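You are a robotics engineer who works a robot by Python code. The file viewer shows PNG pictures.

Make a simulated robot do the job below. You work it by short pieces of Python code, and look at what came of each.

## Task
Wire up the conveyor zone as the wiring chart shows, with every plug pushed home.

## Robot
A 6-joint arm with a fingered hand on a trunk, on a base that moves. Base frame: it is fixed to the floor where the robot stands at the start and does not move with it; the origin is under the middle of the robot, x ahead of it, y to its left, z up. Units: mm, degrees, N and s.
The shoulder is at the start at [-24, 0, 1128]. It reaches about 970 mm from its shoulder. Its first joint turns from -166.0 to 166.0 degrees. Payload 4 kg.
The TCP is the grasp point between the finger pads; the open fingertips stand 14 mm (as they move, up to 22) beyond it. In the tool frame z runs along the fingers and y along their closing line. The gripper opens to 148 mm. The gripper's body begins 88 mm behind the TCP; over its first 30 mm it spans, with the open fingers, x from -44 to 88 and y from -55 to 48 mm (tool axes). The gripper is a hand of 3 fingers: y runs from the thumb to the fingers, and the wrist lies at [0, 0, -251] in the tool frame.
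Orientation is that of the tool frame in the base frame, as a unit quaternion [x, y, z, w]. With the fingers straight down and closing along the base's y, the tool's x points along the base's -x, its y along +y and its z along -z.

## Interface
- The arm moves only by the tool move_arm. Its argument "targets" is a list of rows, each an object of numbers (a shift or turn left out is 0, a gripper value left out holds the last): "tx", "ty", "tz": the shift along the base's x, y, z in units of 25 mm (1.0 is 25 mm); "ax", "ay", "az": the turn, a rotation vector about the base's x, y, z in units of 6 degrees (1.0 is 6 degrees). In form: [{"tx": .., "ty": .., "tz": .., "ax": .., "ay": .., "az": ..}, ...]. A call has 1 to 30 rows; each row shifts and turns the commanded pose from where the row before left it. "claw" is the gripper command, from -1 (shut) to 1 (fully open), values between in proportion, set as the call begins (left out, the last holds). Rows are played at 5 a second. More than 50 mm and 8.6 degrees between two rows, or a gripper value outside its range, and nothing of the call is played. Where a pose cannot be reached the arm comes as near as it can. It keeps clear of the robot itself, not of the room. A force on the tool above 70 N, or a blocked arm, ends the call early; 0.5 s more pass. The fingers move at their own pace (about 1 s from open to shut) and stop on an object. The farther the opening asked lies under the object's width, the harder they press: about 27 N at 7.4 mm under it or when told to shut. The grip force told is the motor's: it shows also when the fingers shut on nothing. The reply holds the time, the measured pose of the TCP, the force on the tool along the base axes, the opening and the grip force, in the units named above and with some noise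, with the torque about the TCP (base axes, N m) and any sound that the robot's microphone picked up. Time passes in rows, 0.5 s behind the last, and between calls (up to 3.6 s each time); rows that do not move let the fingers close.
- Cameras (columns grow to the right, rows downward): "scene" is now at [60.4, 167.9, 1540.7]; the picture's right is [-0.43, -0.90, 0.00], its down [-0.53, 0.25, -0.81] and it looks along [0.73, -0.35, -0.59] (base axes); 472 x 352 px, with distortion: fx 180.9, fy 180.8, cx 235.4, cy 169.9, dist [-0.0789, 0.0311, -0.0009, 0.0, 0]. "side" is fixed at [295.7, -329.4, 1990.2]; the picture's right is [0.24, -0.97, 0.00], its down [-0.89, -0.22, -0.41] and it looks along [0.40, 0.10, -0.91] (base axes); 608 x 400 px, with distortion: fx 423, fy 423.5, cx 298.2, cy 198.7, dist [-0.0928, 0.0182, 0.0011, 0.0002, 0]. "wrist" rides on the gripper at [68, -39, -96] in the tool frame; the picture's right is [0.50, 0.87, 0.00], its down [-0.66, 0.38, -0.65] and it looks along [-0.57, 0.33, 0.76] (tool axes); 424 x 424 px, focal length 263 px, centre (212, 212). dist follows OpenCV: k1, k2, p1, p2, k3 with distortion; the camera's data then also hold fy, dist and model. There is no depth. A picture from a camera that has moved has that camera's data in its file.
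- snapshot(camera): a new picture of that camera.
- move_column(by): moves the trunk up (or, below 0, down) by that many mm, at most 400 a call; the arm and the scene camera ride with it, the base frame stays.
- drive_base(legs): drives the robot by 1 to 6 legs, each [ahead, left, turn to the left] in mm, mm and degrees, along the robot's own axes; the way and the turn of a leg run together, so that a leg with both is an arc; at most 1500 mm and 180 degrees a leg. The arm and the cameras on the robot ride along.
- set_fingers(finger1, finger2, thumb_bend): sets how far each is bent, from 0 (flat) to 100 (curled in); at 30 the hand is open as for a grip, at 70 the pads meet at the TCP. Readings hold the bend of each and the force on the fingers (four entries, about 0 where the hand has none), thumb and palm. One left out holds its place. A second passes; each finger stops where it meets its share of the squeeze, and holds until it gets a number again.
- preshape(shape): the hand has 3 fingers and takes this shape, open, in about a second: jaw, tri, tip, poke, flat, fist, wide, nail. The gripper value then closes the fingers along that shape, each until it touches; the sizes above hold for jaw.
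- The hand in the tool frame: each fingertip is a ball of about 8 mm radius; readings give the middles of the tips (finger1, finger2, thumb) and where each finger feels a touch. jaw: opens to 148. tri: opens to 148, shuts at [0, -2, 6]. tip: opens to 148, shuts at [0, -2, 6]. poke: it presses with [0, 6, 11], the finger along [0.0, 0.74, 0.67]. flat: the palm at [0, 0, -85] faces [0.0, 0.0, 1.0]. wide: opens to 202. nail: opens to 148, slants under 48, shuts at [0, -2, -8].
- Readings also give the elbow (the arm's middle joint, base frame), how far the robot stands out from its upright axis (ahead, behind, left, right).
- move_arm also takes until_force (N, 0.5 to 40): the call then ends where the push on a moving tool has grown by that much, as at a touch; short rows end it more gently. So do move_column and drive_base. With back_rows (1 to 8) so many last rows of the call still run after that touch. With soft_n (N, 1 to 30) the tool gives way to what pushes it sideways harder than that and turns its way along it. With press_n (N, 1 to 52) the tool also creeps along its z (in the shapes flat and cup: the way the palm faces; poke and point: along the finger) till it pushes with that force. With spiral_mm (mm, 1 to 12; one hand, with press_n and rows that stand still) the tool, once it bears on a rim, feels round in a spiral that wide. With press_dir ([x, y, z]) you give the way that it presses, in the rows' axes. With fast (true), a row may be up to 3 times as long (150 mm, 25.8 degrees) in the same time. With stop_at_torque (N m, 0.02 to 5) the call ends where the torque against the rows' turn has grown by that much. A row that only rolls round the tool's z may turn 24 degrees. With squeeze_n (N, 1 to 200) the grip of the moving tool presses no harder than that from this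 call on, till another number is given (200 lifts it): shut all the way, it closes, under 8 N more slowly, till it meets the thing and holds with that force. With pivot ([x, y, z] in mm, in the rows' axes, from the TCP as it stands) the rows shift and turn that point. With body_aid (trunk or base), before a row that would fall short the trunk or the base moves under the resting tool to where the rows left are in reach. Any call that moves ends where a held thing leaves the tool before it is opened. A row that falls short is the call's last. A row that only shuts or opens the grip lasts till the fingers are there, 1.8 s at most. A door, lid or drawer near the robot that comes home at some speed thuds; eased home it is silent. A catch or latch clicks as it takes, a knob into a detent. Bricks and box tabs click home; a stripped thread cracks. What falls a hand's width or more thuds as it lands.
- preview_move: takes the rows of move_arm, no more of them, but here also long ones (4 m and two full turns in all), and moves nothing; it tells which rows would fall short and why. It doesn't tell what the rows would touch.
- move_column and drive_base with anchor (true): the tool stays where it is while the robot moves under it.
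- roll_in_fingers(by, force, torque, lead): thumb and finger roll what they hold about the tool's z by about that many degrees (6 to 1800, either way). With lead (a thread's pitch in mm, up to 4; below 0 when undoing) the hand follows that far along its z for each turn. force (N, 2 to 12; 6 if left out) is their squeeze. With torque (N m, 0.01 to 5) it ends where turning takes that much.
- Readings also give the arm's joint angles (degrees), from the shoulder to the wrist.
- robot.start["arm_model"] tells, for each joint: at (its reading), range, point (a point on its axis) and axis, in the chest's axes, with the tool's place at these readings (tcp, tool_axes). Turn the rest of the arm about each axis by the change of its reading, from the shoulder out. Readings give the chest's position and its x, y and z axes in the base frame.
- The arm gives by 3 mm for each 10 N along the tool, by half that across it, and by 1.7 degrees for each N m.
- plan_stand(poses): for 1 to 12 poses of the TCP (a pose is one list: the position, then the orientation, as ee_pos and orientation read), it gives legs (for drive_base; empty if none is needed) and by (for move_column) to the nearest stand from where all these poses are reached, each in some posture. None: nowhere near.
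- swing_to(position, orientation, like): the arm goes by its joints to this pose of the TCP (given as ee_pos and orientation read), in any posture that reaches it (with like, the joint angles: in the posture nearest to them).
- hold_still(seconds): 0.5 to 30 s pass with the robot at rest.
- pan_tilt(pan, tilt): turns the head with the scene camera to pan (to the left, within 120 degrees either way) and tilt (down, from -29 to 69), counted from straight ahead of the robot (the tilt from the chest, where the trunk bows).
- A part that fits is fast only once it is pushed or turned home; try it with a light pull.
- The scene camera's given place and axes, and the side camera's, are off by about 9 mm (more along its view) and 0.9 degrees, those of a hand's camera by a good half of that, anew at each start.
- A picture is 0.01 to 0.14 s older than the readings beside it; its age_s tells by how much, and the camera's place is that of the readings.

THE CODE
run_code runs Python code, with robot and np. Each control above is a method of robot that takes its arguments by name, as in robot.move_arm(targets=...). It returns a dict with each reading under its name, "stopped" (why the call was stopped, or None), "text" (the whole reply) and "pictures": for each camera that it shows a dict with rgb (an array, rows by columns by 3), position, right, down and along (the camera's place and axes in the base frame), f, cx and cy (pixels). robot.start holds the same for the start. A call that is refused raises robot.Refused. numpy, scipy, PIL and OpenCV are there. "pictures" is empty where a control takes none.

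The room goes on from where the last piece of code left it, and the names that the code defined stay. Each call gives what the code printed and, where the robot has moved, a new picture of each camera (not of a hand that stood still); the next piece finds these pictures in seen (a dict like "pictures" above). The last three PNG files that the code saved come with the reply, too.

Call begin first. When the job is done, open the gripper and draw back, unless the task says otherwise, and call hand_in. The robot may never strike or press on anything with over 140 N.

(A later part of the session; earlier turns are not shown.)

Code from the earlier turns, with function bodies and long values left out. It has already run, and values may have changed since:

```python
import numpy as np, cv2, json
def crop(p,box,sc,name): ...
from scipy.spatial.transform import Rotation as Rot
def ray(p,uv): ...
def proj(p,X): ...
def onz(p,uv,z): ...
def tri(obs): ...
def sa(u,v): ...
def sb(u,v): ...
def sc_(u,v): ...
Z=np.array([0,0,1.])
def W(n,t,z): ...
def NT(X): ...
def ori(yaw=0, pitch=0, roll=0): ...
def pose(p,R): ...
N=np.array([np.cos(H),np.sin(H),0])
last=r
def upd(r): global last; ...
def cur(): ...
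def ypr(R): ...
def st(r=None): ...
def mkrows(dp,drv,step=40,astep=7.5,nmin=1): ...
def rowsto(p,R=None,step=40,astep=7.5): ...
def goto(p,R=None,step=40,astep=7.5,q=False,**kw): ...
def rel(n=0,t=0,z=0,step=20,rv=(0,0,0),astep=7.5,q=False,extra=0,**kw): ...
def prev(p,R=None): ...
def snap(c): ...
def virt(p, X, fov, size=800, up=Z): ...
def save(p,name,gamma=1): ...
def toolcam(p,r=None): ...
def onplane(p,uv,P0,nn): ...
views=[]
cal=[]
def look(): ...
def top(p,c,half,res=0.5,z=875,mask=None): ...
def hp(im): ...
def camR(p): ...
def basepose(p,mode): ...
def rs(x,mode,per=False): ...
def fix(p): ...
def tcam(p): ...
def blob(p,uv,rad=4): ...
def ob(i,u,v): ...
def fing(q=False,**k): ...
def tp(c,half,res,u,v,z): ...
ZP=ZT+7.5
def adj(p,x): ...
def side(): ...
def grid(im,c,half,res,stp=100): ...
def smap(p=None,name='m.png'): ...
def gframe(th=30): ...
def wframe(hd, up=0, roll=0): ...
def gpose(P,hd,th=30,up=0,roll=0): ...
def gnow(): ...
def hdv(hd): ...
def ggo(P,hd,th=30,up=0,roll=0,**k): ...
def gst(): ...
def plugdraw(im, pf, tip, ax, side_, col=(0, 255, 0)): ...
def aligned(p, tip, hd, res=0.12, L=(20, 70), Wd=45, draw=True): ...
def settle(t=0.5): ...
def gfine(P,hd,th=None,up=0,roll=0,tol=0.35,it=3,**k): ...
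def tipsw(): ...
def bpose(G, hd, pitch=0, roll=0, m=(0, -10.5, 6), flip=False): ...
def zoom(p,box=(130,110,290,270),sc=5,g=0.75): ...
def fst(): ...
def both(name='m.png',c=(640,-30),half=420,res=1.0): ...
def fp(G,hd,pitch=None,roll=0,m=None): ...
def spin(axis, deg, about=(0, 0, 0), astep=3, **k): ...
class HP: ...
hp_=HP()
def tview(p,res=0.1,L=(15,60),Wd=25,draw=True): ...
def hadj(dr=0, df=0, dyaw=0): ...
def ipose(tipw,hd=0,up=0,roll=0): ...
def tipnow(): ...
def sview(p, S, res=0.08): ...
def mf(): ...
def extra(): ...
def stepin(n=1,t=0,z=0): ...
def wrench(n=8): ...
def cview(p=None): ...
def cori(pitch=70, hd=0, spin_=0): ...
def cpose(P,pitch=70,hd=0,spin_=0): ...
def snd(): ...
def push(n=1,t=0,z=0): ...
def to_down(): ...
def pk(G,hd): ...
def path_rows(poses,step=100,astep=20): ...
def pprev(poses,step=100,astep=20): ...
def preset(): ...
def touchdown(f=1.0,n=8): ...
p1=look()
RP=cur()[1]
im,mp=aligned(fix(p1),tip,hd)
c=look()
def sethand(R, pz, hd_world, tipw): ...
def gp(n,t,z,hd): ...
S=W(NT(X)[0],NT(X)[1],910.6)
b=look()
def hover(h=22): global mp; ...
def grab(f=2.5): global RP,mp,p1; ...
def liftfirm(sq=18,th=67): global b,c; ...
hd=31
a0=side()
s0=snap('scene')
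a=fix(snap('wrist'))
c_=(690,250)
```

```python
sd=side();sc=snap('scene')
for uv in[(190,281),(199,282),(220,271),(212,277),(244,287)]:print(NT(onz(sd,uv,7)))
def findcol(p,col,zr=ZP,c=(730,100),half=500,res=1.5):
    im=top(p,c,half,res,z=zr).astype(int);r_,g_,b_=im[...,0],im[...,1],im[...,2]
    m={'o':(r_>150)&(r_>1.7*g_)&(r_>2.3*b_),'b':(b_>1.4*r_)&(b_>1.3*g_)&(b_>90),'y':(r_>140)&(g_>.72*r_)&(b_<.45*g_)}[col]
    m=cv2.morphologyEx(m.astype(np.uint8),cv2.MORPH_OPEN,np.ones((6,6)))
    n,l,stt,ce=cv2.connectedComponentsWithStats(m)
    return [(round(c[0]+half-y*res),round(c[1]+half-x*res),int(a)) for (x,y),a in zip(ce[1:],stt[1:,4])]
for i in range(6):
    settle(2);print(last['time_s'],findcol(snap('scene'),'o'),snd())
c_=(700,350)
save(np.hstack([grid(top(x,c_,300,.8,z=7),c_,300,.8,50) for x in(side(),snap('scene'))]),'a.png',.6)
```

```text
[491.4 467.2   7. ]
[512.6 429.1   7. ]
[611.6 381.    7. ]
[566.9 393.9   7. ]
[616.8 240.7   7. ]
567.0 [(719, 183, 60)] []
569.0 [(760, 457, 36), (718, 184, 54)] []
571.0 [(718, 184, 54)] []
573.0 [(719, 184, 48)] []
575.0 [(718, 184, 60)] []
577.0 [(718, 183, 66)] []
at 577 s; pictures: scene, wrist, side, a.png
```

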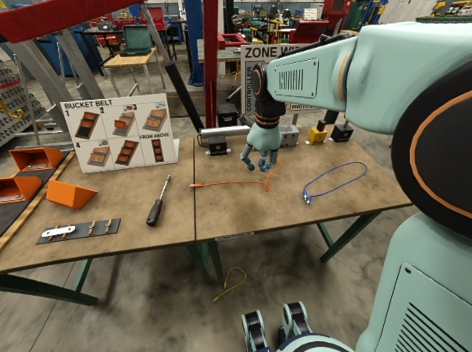

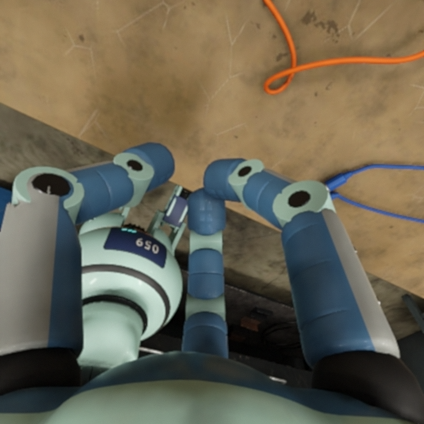

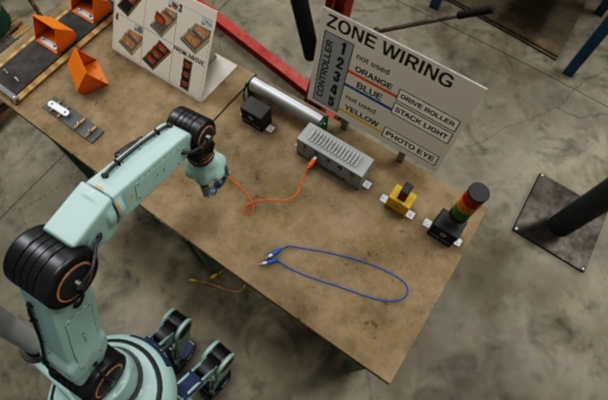

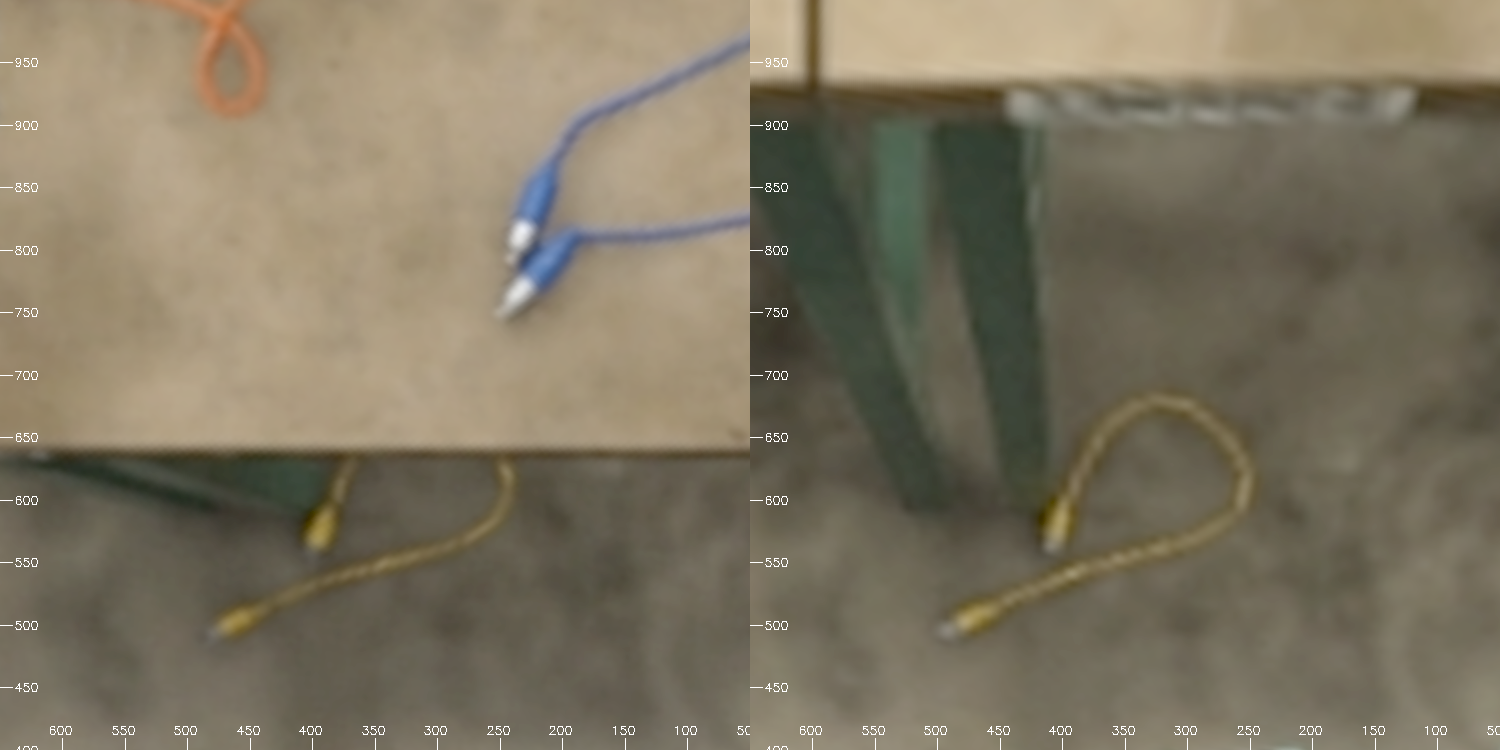

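```python
v=virt(fix(views[2]),W(925,-305,930),60);v0=virt(views[2],W(925,-305,930),60)
def viaraw(p,v0,uv,n=935.4):
    u=proj(p,onplane(v0,uv,n*N,N));return NT(onplane(fix(p),u,n*N,N))
for uv in[(342,388),(538,393),(448,226),(382,215),(516,218)]:print('stack',viaraw(views[2],v0,uv))
v0=virt(views[3],W(925,-165,930),60)
for uv in[(332,385),(510,388),(392,368),(452,368),(393,245),(457,245)]:print('eye',viaraw(views[3],v0,uv))
v0=virt(views[4],W(925,55,930),70)
for uv in[(153,347),(590,362)]:print('ctl',viaraw(views[4],v0,uv))
for uv in[(980,226),(1054,251)]:print('drive',NT(onplane(fix(cal[2]),(uv[0]-848,uv[1]),935.4*N,N)))
e30=np.array([.866,.5,0]);fl=[e30*7+[0,0,5],e30*24+[0,0,-8],e30*44+[0,0,-36],e30*34+[0,0,-80]]
pts=np.vstack([np.linspace(fl[i],fl[i+1],12) for i in range(3)]);rad=np.r_[[8.5]*12,np.linspace(8,10,12),[10]*12]
def clear(pitch,gs,roll,htop,ins=7):
    f=np.array([np.cos(np.radians(pitch)),0,np.sin(np.radians(pitch))]);up=np.array([f[2],0,-f[0]]);rt=np.array([0,1,0])
    q=pts-np.array([0,-6,7.5]);a=np.radians(roll)
    fw=q@f;h=(q@up)*np.cos(a)+(q@rt)*np.sin(a)
    dn=np.maximum(gs-ins-fw,0);dz=np.maximum(h-htop,0);return (np.hypot(dn,dz)-rad).min()
for ht in(22,41):
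  for pit in(10,15,20,25):print(ht,pit,[[round(clear(pit,gs,ro,ht),1) for ro in(-4,15,30,45)] for gs in(31,34)])
```

```text
stack [ 935.4 -279.5  933.1]
stack [ 935.4 -350.5  935. ]
stack [ 935.4 -316.7  992.5]
stack [ 935.4 -294.9  995.6]
stack [ 935.4 -338.6  995.6]
eye [ 935.4 -137.2  934. ]
eye [ 935.4 -199.9  935.5]
eye [ 935.4 -158.7  941.3]
eye [ 935.4 -179.5  942.1]
eye [ 935.4 -159.1  984. ]
eye [ 935.4 -179.7  984.5]
ctl [935.4 167.5 949.1]
ctl [935.4 -18.7 950.1]
drive [935.4 296.8 953.3]
drive [935.4 368.9 950.5]
22 10 [[np.float64(-4.2), np.float64(-2.2), np.float64(-1.4), np.float64(-1.1)], [np.float64(-1.6), np.float64(0.8), np.float64(1.3), np.float64(1.6)]]
22 15 [[np.float64(-1.6), np.float64(-0.2), np.float64(0.7), np.float64(0.9)], [np.float64(1.2), np.float64(2.7), np.float64(3.4), np.float64(3.6)]]
22 20 [[np.float64(1.1), np.float64(1.9), np.float64(2.8), np.float64(3.0)], [np.float64(3.9), np.float64(4.8), np.float64(5.5), np.float64(5.6)]]
22 25 [[np.float64(3.2), np.float64(4.1), np.float64(4.9), np.float64(5.0)], [np.float64(6.2), np.float64(7.0), np.float64(7.7), np.float64(7.7)]]
41 10 [[np.float64(-9.5), np.float64(-9.1), np.float64(-8.2), np.float64(-8.4)], [np.float64(-9.1), np.float64(-6.5), np.float64(-6.1), np.float64(-6.4)]]
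41 15 [[np.float64(-8.3), np.float64(-6.0), np.float64(-5.3), np.float64(-5.6)], [np.float64(-5.4), np.float64(-3.2), np.float64(-2.5), np.float64(-2.9)]]
41 20 [[np.float64(-4.1), np.float64(-2.3), np.float64(-2.0), np.float64(-2.2)], [np.float64(-1.2), np.float64(0.5), np.float64(1.0), np.float64(0.6)]]
41 25 [[np.float64(0.0), np.float64(1.1), np.float64(1.5), np.float64(1.2)], [np.float64(3.0), np.float64(4.1), np.float64(4.4), np.float64(4.1)]]
at 577 s; pictures: none, as the robot has not moved
```

```python
PIT=19;ROLL=4;GS=31
goto(W(740,380,980),ori(-100,0),step=40);settle()
a=fix(look());save(grid(top(a,(750,440),70,0.175,z=ZP),(750,440),70,.175,10),'a.png')
```

```text
t 579.6 ntz [739.4 378.8 980.6] ypr [-99.9   0.3  -0.3] F [-0.2  0.   0.1] Tq [ -8. -35.  20.] w 15.5 gf 0.1 stop None {}
at 581 s; pictures: scene, wrist, side, a.png
```

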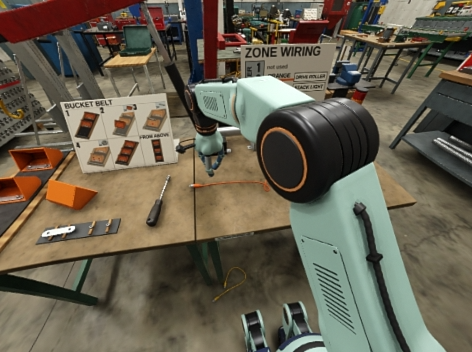

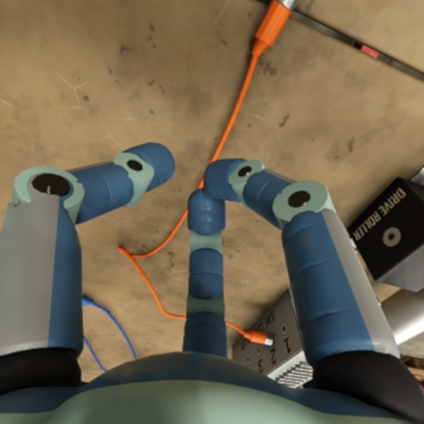

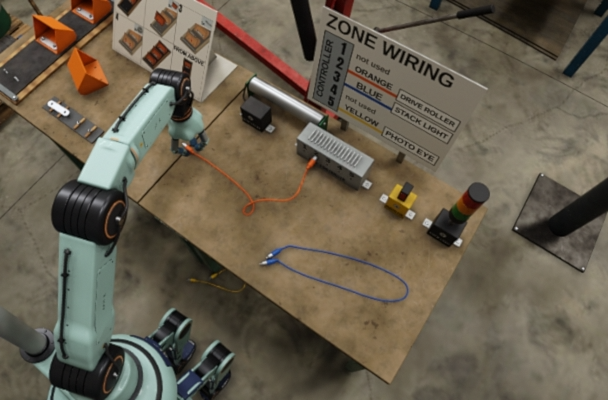

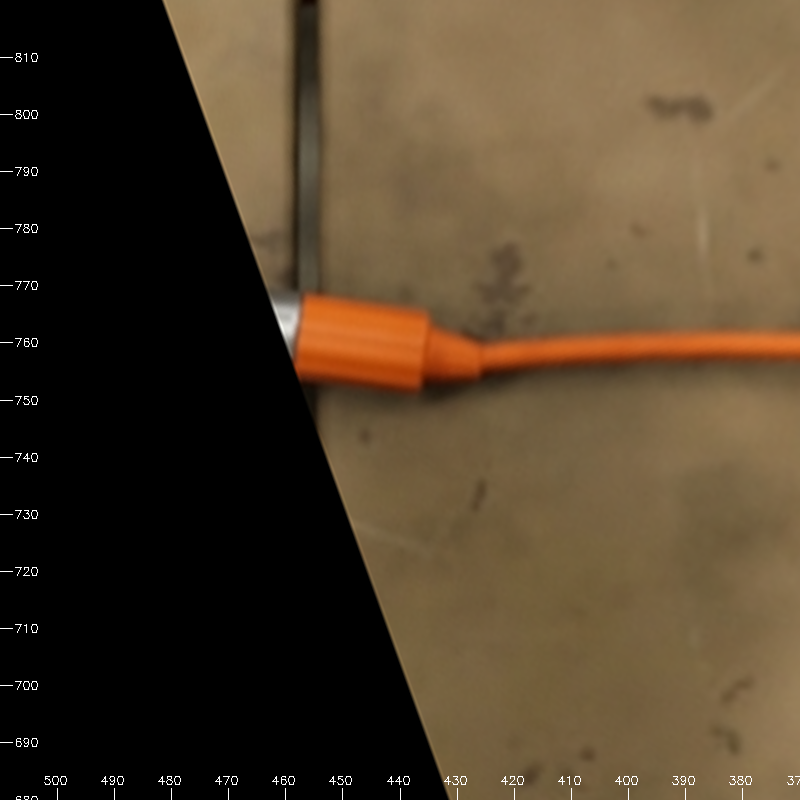

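```python
tip=W(763.2,479.3,ZP);hd=84
goto(*pk(tip-hdv(hd)*GS+Z*50,hd));hover(20)
```

```text
t 581.6 ntz [770.5 444.3 923.4] ypr [-95.8 -18.9  -4. ] F [1.1 1.  0.2] Tq [  7. -19.  40.] w 15.5 gf 0.0 stop None {}
[[775.7 451.  892.4]
 [775.7 439.3 886.6]
 [747.  449.4 890.4]] [-16.6, 38.4, 0.0, 66.6, 18.1, 62.0, 14.9] None
at 584 s; pictures: scene, wrist, side, a.png
```

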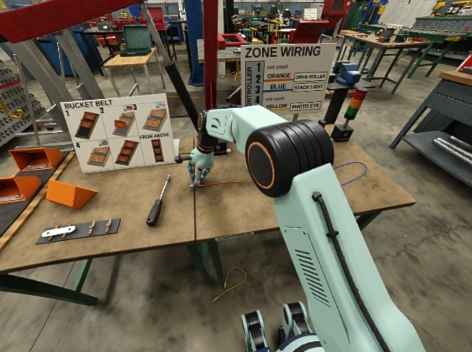

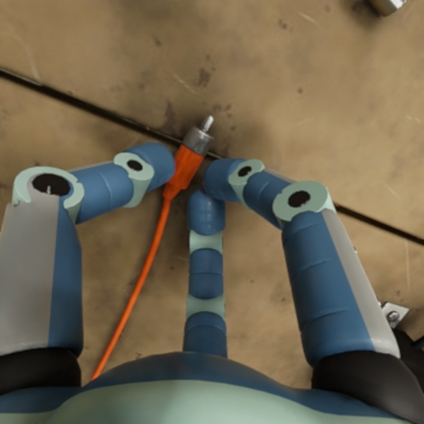

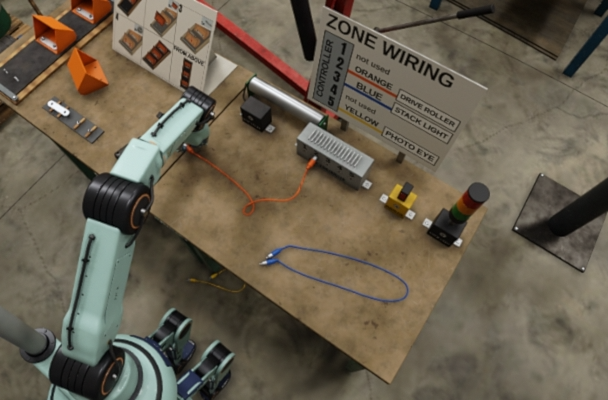

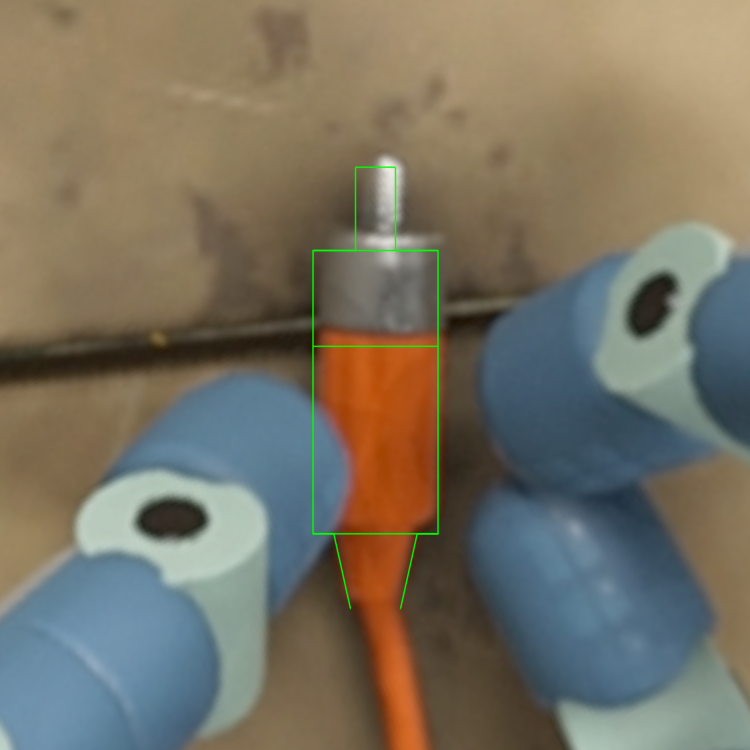

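```python
tip=mp(387,155);hd=82.5
def grab(f=2.0,sq=15):
    global p1,RP,mp
    upd(robot.move_arm(targets=[dict(tx=0.)],squeeze_n=sq))
    goto(*pk(tip-hdv(hd)*GS+Z*14,hd),step=4,q=True);settle()
    goto(*pk(tip-hdv(hd)*GS+Z*3.5,hd),step=3,until_force=4,q=True);settle()
    touchdown(f,10);p0=look()
    for b in(62,64,65,66):
        fing(finger1=72,finger2=72,thumb_bend=b,q=True);fst()
        if last['finger forces'][4]>sq-3:break
    p1=look();RP=cur()[1];im,mp=aligned(fix(p1),tip,hd);save(np.hstack([im,aligned(fix(p0),tip,hd)[0]]),'a.png');print(tipsw());st()
grab()
```

```text
[70.0, 71.0, 60.0] [[8.0, 3.0, 6.4], [-4.4, 1.5, 4.7], [-0.3, -26.8, 6.4]] [0.0, 0.0, 0.0, 0.1, 0.2, 0.1] None meanF [ 0.6 -0.2  2.7]
[[777.5 456.3 871.9]
 [774.2 444.3 869.5]
 [746.8 452.5 871.1]]
[70.0, 71.0, 61.0] [[7.3, 3.6, 4.3], [-5.7, 2.7, 4.3], [0.4, -23.2, 5.5]] [0.0, 0.0, 0.1, 0.0, 2.8, 0.1] [None, None, [-0.6, -17.0, 6.4]] meanF [-0.   0.1  0.2]
[70.0, 71.0, 63.0] [[7.1, 4.4, 4.7], [-4.8, 3.6, 4.6], [0.3, -21.6, 5.7]] [0.0, 9.5, 0.0, 0.0, 7.8, 0.1] [None, [-3.8, 0.5, 4.1], [-1.3, -15.4, 7.5]] meanF [0.9 0.1 1.5]
[70.0, 71.0, 66.0] [[8.3, 4.8, 5.3], [-4.5, 5.3, 3.6], [-0.6, -18.6, 7.6]] [0.0, 9.5, 0.0, 0.0, 12.7, 0.0] [None, [-3.4, 1.2, 5.5], [-1.1, -14.9, 10.2]] meanF [-1.6 -0.5  4. ]
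[[779.2 454.9 873.3]
 [777.8 442.4 870.7]
 [754.7 450.5 869.8]]
t 598.9 ntz [773.3 446.1 875.9] ypr [-97.7 -19.1  -3.9] F [-0.9 -0.4  4.1] Tq [ 33. 109.  20.] w 10.7 gf 11.3 stop None {'touch': [None, [-3.7, 0.5, 6.1], [-0.8, -15.4, 9.8]]}
at 599 s; pictures: scene, wrist, side, a.png
```

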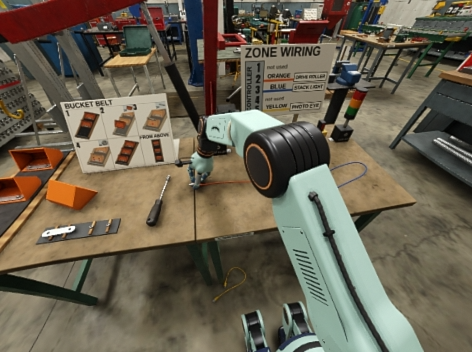

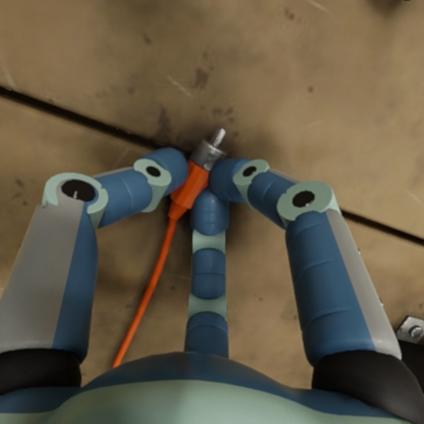

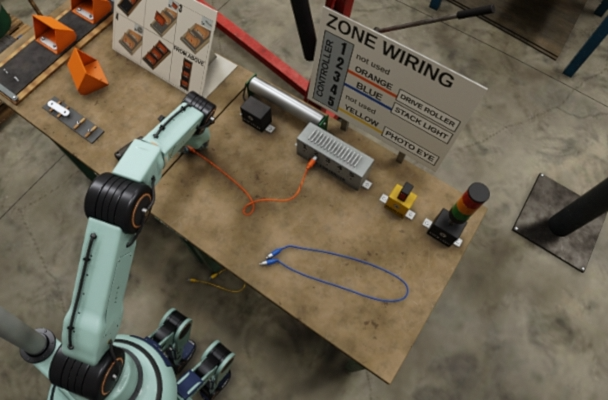

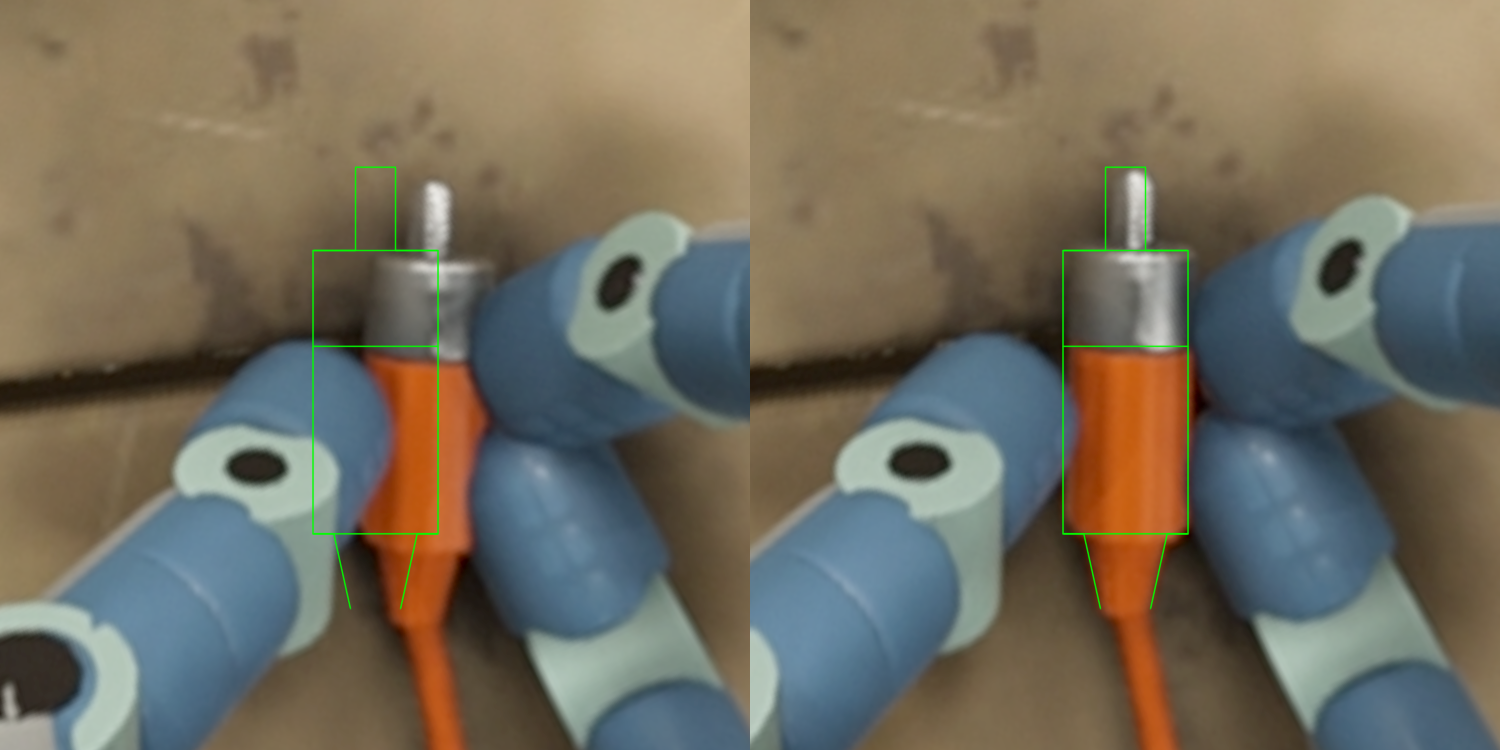

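```python
sethand(RP,p1['ee'],hd-3.3,mp(438,180));print(hp_.tip)
rel(z=4,step=1,q=True);rel(z=4,step=1,q=True);settle();fst();b=look()
settle(4);fst();c=look()
save(np.hstack([tview(x) for x in(p1,b,c)]),'a.png')
```

```text
[27.3 -5.  17.3]
[69.0, 71.0, 66.0] [[8.3, 4.8, 5.3], [-4.5, 5.3, 3.6], [-0.6, -18.6, 7.6]] [0.0, 9.3, 0.1, 0.0, 9.6, 0.0] [None, [-2.8, 0.7, 5.6], [-0.6, -14.2, 9.6]] meanF [ 0.6  0.7 -0.2]
[69.0, 71.0, 66.0] [[8.3, 4.8, 5.3], [-4.5, 5.3, 3.6], [-0.6, -18.6, 7.6]] [0.0, 9.3, 0.1, 0.0, 9.6, 0.1] [None, [-2.8, 1.0, 5.9], [-0.1, -13.6, 9.2]] meanF [ 0.2 -0.  -0.3]
at 607 s; pictures: scene, wrist, side, a.png
```

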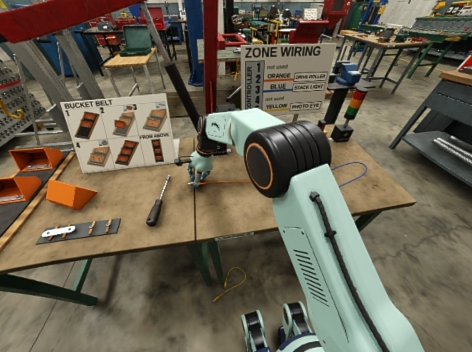

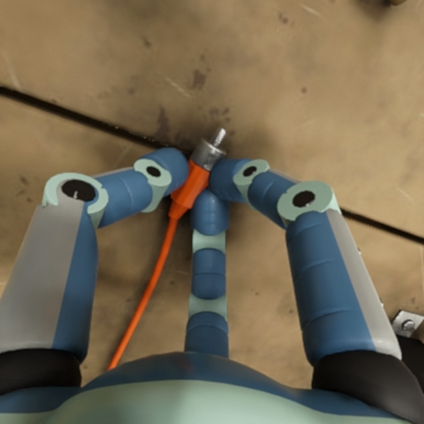

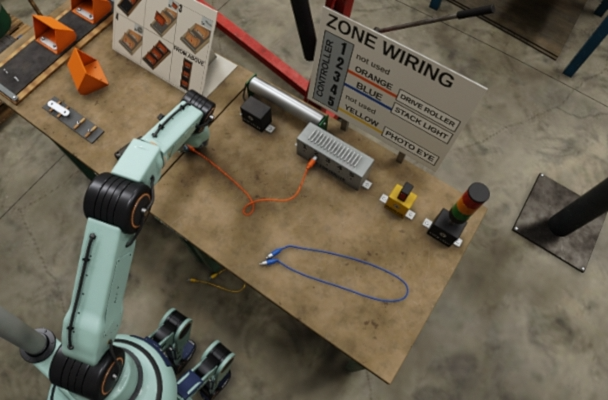

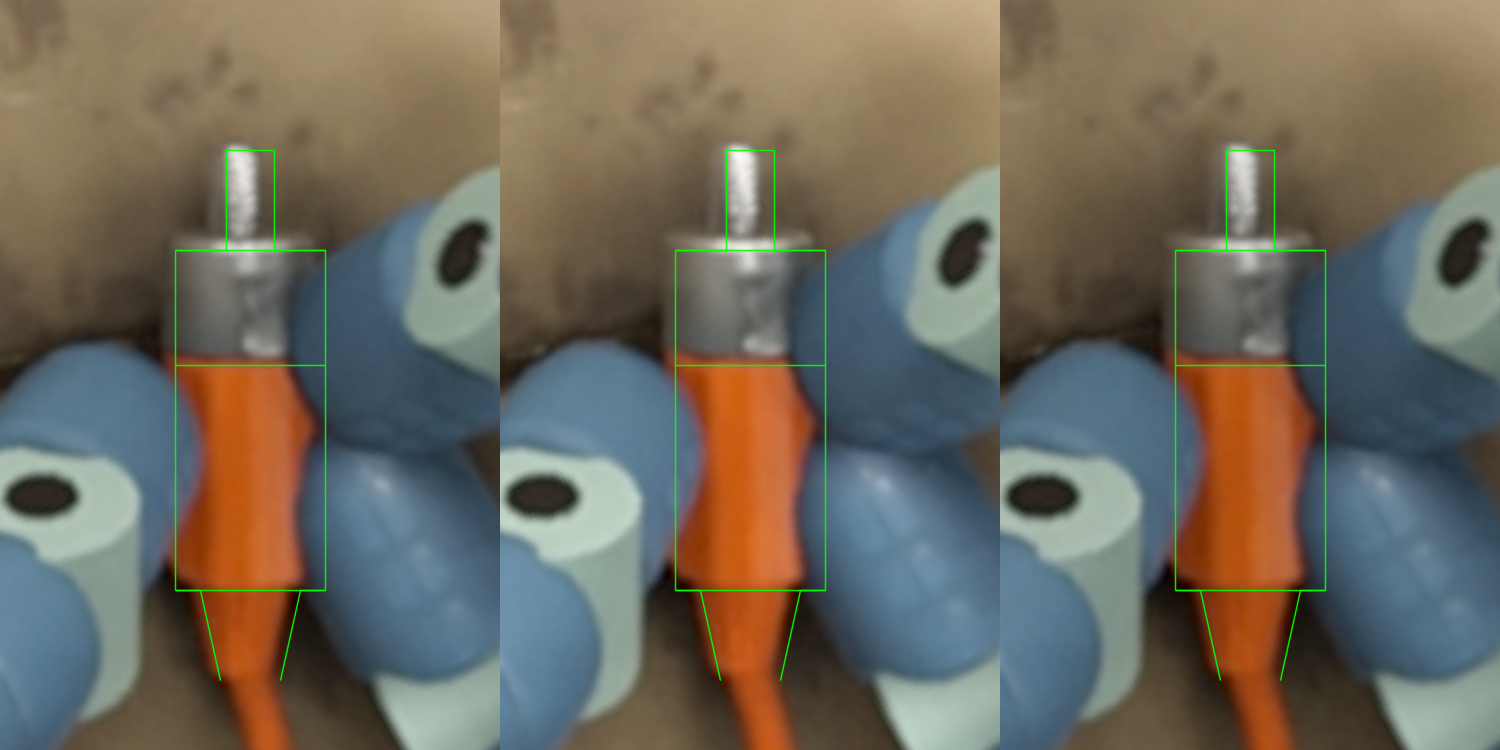

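```python
hadj(-1.3,0.5,-1.2)
RL=-20
def gp(n,t,z,hd,roll=0): return ipose(W(n,t,z)+hdv(hd)*30,hd,0,roll)
rel(z=15,step=6,q=True);settle()
for w in[gp(810,400,900,45),gp(860,345,905,0,RL/2)]:
    r=goto(*w,step=15,astep=5)
goto(*ipose(S-N*14,0,0,RL),step=8,astep=3);settle();a=look();print(tipnow())
goto(*ipose(S-N*5,0,0,RL),step=3,until_force=4);settle();fst();b=look();print(tipnow(),last['joint angles'])
save(np.hstack([sview(x,S) for x in(a,b)]),'a.png')
```

```text
t 610.1 ntz [813.1 393.1 906.9] ypr [-132.9  -19.3   -4. ] F [ 0.5 -0.5 -0.1] Tq [ 30. -21.  40.] w 10.6 gf 9.7 stop None {'touch': [None, [-3.1, 0.7, 5.8], [0.6, -13.9, 9.1]]}
t 612.5 ntz [859.2 338.5 912.8] ypr [-178.3  -18.7    6.1] F [-0.4  0.2 -1.3] Tq [ 6. 13. 10.] w 10.4 gf 8.8 stop None {'touch': [None, [-2.7, 0.6, 6.1], [1.3, -13.6, 8.5]]}
t 613.6 ntz [890.4 335.9 920.8] ypr [-178.1  -18.4   16.2] F [ 0.3 -0.3 -0.3] Tq [-20.  24. -40.] w 10.4 gf 9.3 stop None {'touch': [None, [-3.2, 0.9, 6.4], [0.1, -14.7, 8.5]]}
(array([921.9, 340.9, 911.5]), array([0., 0.]))
t 615.6 ntz [898.5 334.9 919.8] ypr [-178.   -18.5   16. ] F [0.3 0.1 0.4] Tq [ -2. -22.  20.] w 10.4 gf 9.1 stop None {'touch': [None, [-3.2, 0.5, 6.2], [0.5, -13.9, 9.0]]}
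[69.0, 71.0, 66.0] [[8.3, 4.8, 5.3], [-4.5, 5.3, 3.6], [-0.6, -18.6, 7.6]] [0.0, 8.7, 0.0, 0.1, 9.3, 0.0] [None, [-2.6, 1.6, 5.5], [-0.2, -14.0, 9.1]] meanF [-0.1 -0.3 -0.1]
(array([930.2, 339.6, 910.4]), array([ 0., -0.])) [-18.8, 47.0, 0.0, 47.1, -26.3, 64.0, 113.1]
at 617 s; pictures: scene, wrist, side, a.png
```

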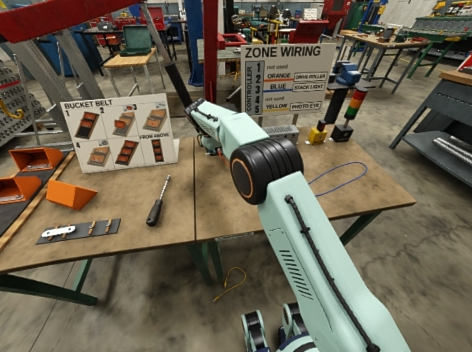

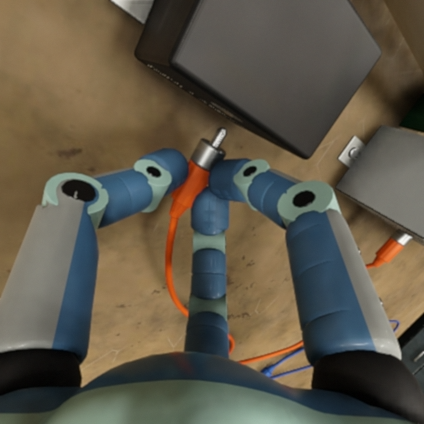

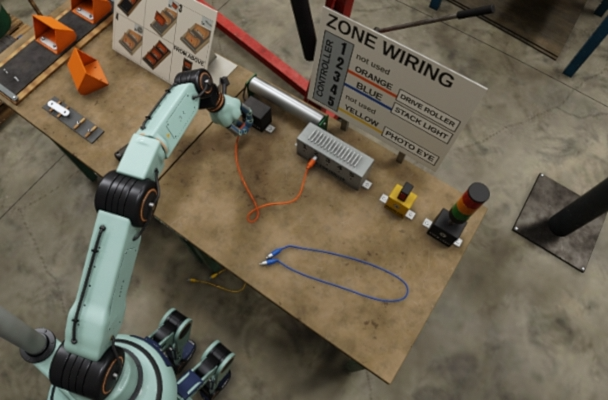

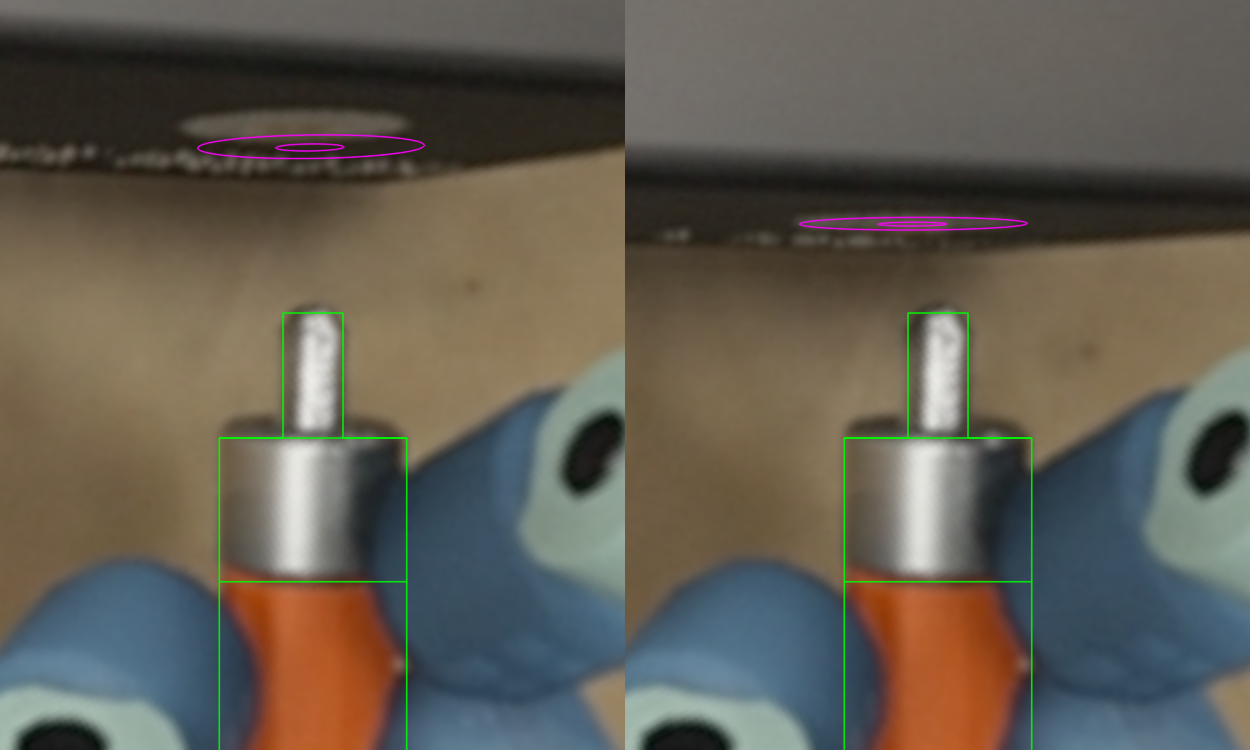

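```python
def offs(p):
    pf=fix(p);q=tcam(p);Rw=camR(pf)*camR(q).inv();tipc=pf['position']+Rw.apply(hp_.tip-q['position'])
    tipe=p['ee']+Rot.from_quat(p['q']).apply(hp_.tip)
    return NT(tipc-S),NT(tipe-S)
print(offs(a),offs(b))
rt_=cur()[1].apply(np.cross(hp_.f,hp_.up));print(NT(rt_))
rel(n=3,t=2.0,z=-0.4,step=1,q=True);settle();c=look();print(offs(c))
save(np.hstack([sview(x,S) for x in(b,c)]),'a.png',.7)
```

```text
(array([-13.3,   0.1,   0.8]), array([-13.6,   1. ,   0.9])) (array([-7.1, -2. ,  0.7]), array([-5.4, -0.3, -0.2]))
[ 0.  -0.9  0.3]
(array([-3.5,  0.1, -0. ]), array([-2.7,  1.2, -0.9]))
at 619 s; pictures: scene, wrist, side, a.png
```

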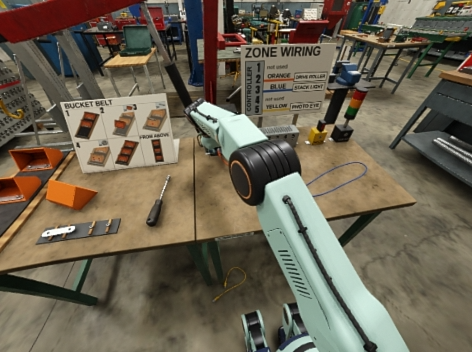

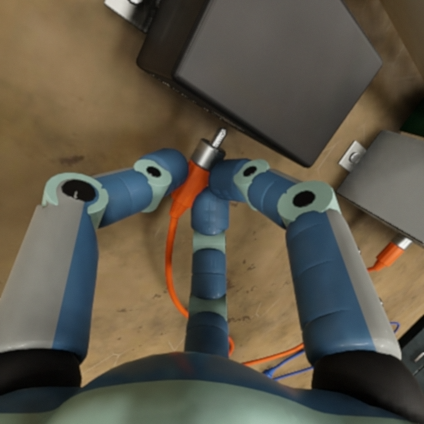

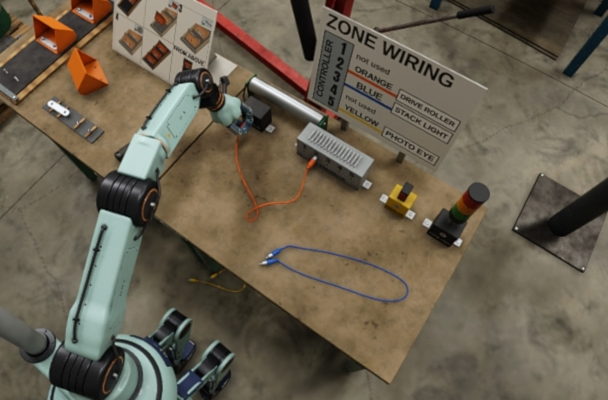

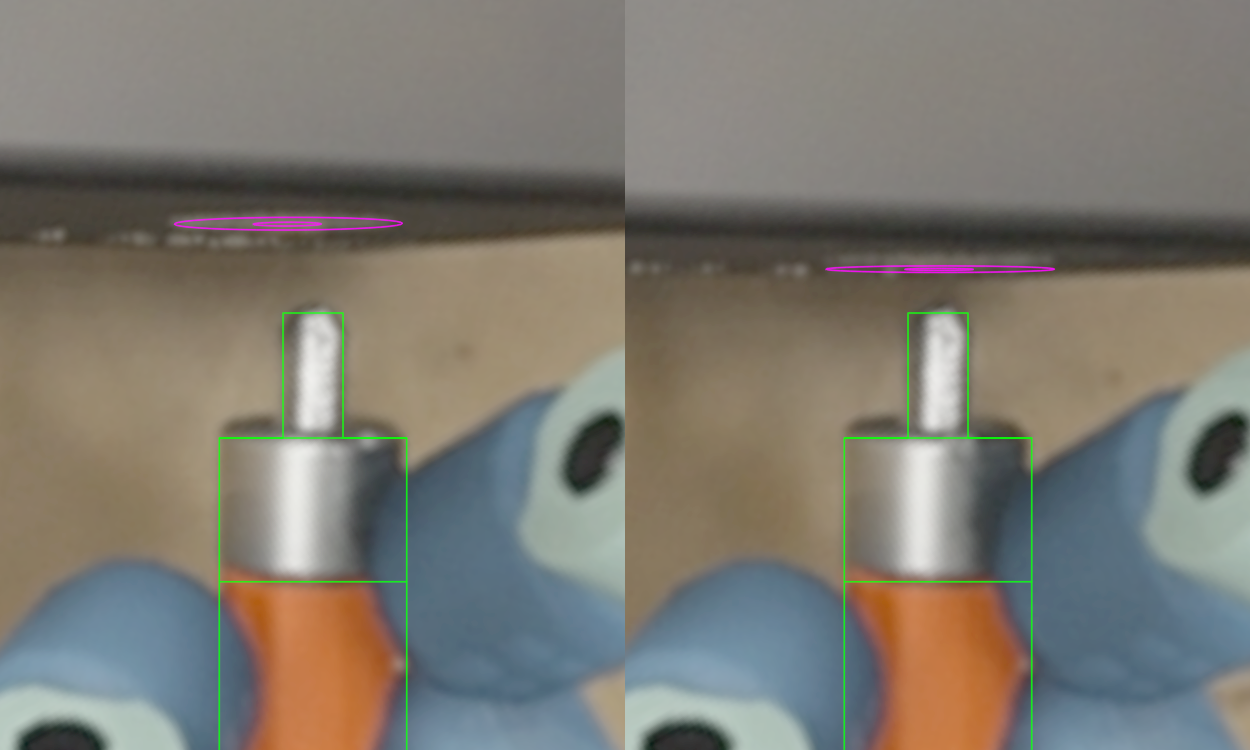

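```python
def feed(n=1.2,t=0,z=0):
    upd(robot.move_arm(targets=mkrows(W(n,t,z),np.zeros(3),step=1)+[dict(tx=0.)]*5))
    p=snap('wrist');p['ee']=cur()[0];p['q']=last['orientation']
    print('F',mf(),'off',offs(p)[0],'ff',[last['finger forces'][i] for i in(0,1,4)],last.get('touch'),snd());return p
def strip(p): return tview(p,res=0.1,L=(8,45),Wd=15)
ims=[]
for i in range(8):
    ims.append(strip(feed(2.5 if i==0 else 1.2)))
    if mf()[0]<-3.5 or np.hypot(*mf()[1:])>1.8:break
save(np.hstack(ims[-5:]),'a.png')
```

```text
F [-0.2  0.4 -0.4] off [-0.3 -0.3 -0.2] ff [0.0, 8.8, 9.4] [None, [-2.9, 1.0, 5.7], [0.5, -14.0, 9.5]] []
F [-0.9  0.5  0.3] off [ 1.4  0.1 -1.7] ff [0.0, 8.7, 9.4] [None, [-2.7, 0.3, 5.4], [0.3, -14.4, 9.4]] []
F [-2.6  0.4 -0.1] off [ 2.1 -0.  -0.3] ff [0.1, 9.1, 9.5] [None, [-2.4, 1.3, 6.6], [0.1, -14.0, 8.8]] []
F [-3.8 -0.1 -0.3] off [ 2.1  0.9 -0.2] ff [0.0, 9.2, 9.2] [None, [-3.1, 0.4, 5.6], [-0.4, -14.6, 9.1]] []
at 625 s; pictures: scene, wrist, side, a.png
```

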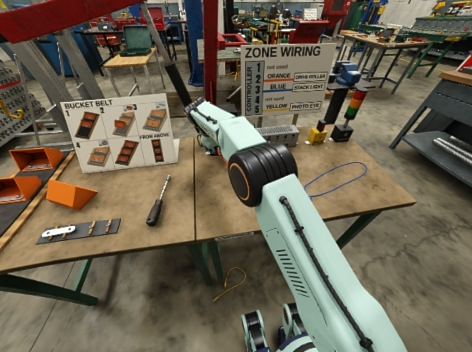

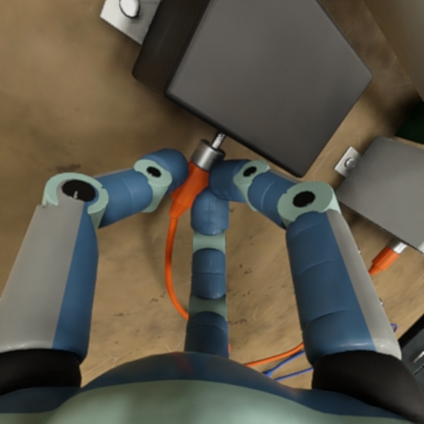

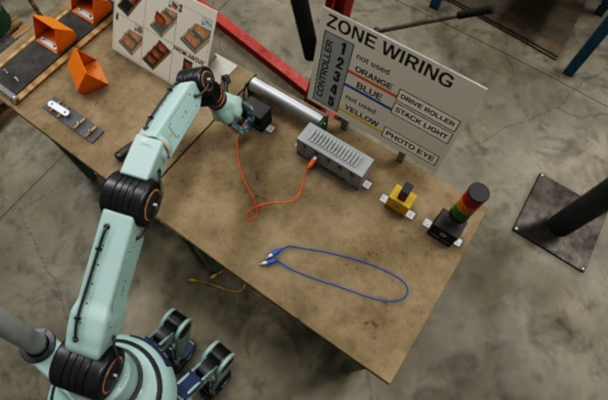

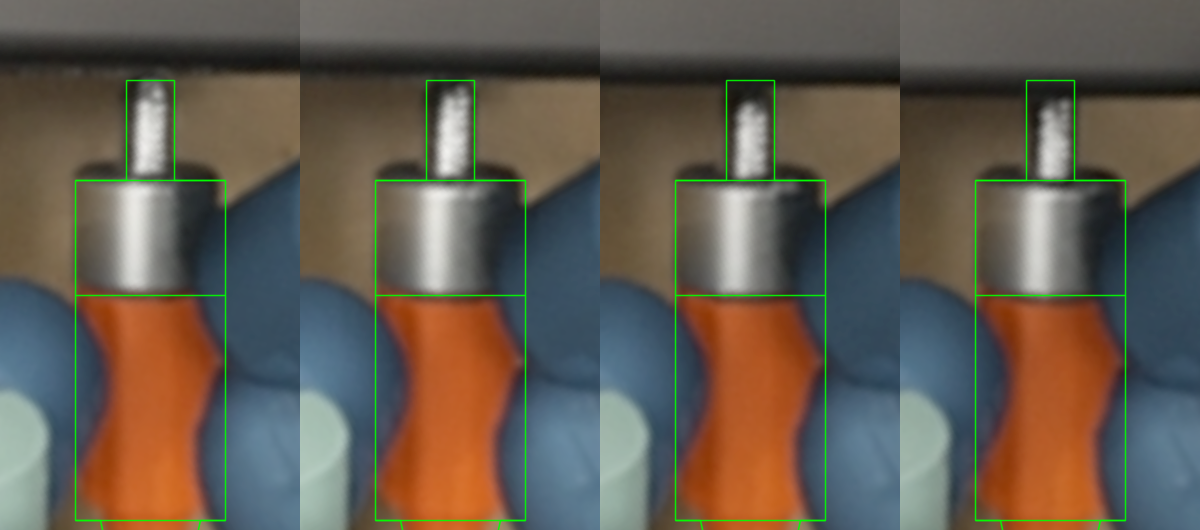

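```python
ims=[]
for i in range(5):
    ims.append(strip(feed(1.2,0,0.2)))
    if mf()[0]<-6.5 or np.hypot(*mf()[1:])>2:break
save(np.hstack(ims[-5:]),'a.png')
```

```text
F [-4.9 -0.5 -0.1] off [3.  1.4 0.8] ff [0.0, 9.3, 9.1] [None, [-3.5, 0.8, 6.6], [0.2, -13.6, 8.3]] []
F [-6.5  0.3 -0.5] off [4.4 0.3 0.4] ff [0.0, 9.4, 9.6] [None, [-3.3, 1.4, 6.3], [0.2, -14.3, 8.6]] []
F [-8.3  0.1 -0.6] off [5.4 1.5 0.4] ff [0.0, 9.5, 9.5] [None, [-3.7, 0.5, 6.0], [-0.9, -14.3, 9.1]] []
at 629 s; pictures: scene, wrist, side, a.png
```

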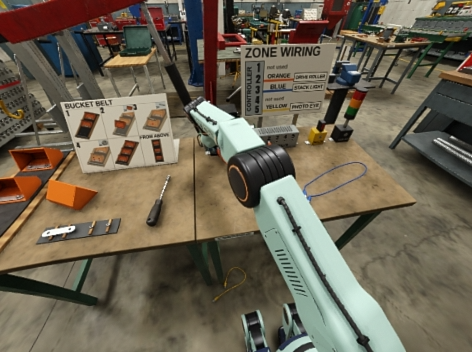

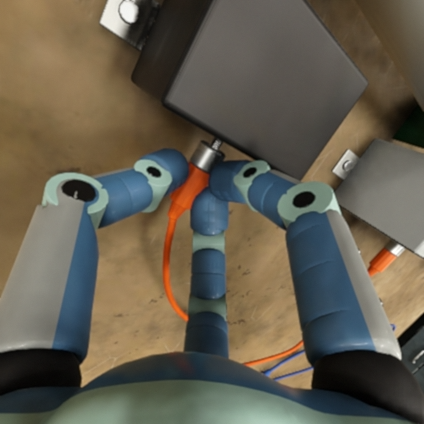

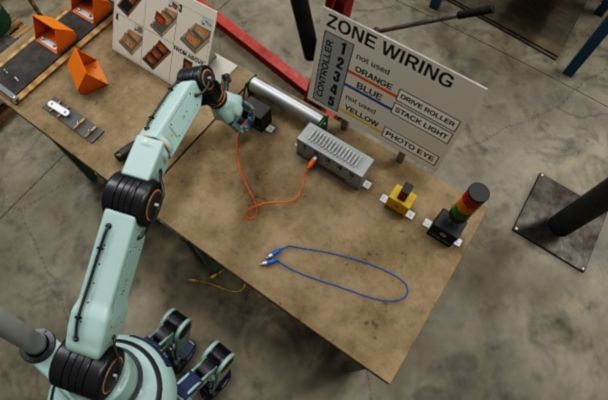

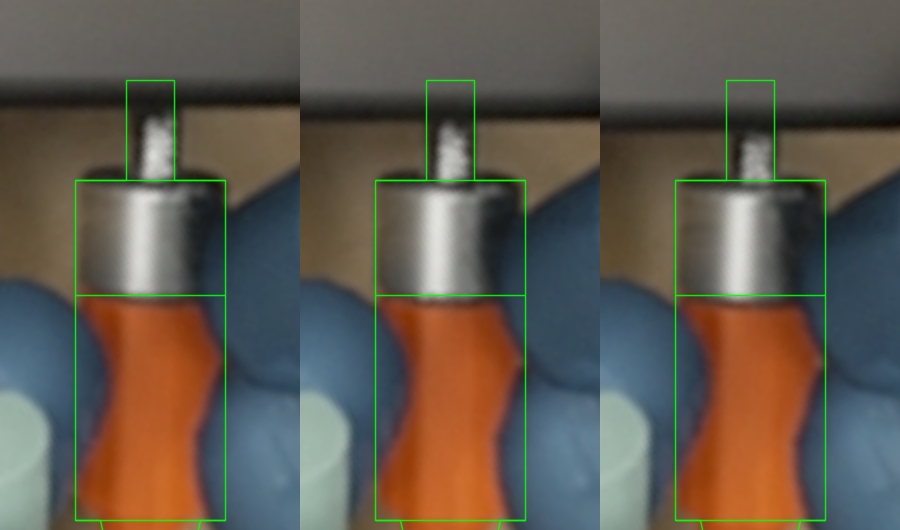

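```python
ims=[]
for i in range(7):
    ims.append(strip(feed(1.2,0,0.1)))
    if mf()[0]<-13 or np.hypot(*mf()[1:])>2.5 or snd() or last['finger forces'][0]>2:break
save(np.hstack(ims[-6:]),'a.png')
```

```text
F [-6.9 -0.5  0.5] off [ 8.5 -0.9  4.6] ff [0.1, 0.0, 9.0] [None, None, [-1.2, -17.0, 11.3]] ['stopped in row 7: the held thing left the tool; the commanded pose is now the measured one']
at 631 s; pictures: scene, wrist, side, a.png
```

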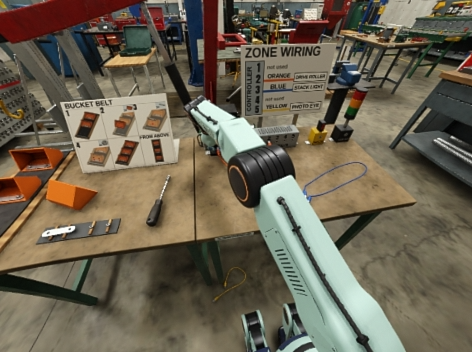

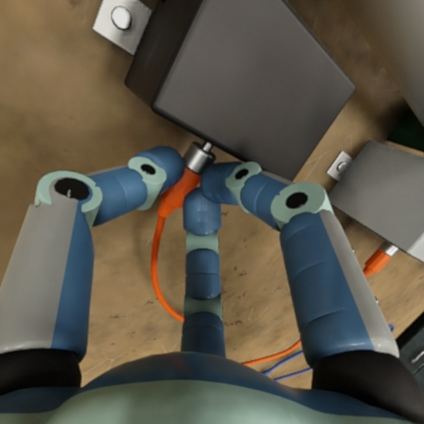

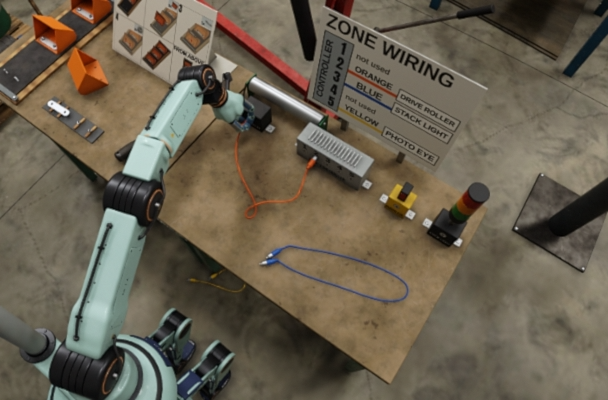

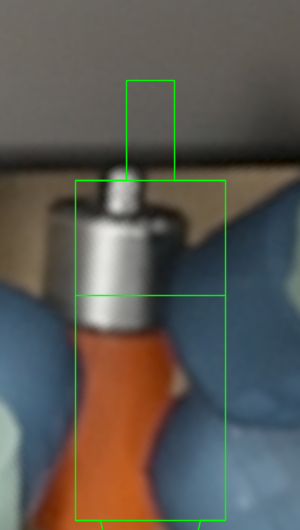

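```python
fing(thumb_bend=58);fst()
rel(n=-3,t=-2,z=4,step=2,q=True);settle();fst()
rel(n=-5,t=2,z=22,step=5,q=True);rel(n=-25,z=10,step=8,q=True);settle();fst()
a=look();save(aligned(fix(a),S+N*6,0)[0],'a.png',.8)
print(last['robot x, y, heading'],NT(np.r_[last['robot x, y, heading'][:2],0]))
```

```text
{'thumb_bend': 58} [72.0, 72.0, 56.0] [[6.5, 0.5, 2.5], [-7.1, -1.1, 4.0], [1.2, -39.0, 7.4]] d 40.2 [2.0, 0.0, 0.0, 0.1, 0.0, 0.1] 0.8
[72.0, 72.0, 56.0] [[6.5, 0.5, 2.5], [-7.1, -1.1, 4.0], [1.2, -39.0, 7.4]] [2.0, 0.0, 0.0, 0.1, 0.0, 0.1] [[24.7, 9.1, -2.5], None, None] meanF [-2.9 -3.3  1.8]
[72.0, 73.0, 57.0] [[7.6, -0.8, 2.5], [-4.6, -4.1, 3.4], [-0.6, -32.3, 6.0]] [0.0, 0.1, 0.1, 0.0, 0.0, 0.0] None meanF [-0.2 -0.9  0.4]
[72.0, 73.0, 57.0] [[7.9, -0.9, 2.0], [-4.6, -4.1, 3.4], [-0.6, -32.3, 6.0]] [0.1, 0.1, 0.1, 0.1, 0.0, 0.1] None meanF [-0.1  0.3 -0.1]
[261.1, 99.4, -21.0] [207.2 187.5   0. ]
at 638 s; pictures: scene, wrist, side, a.png
```

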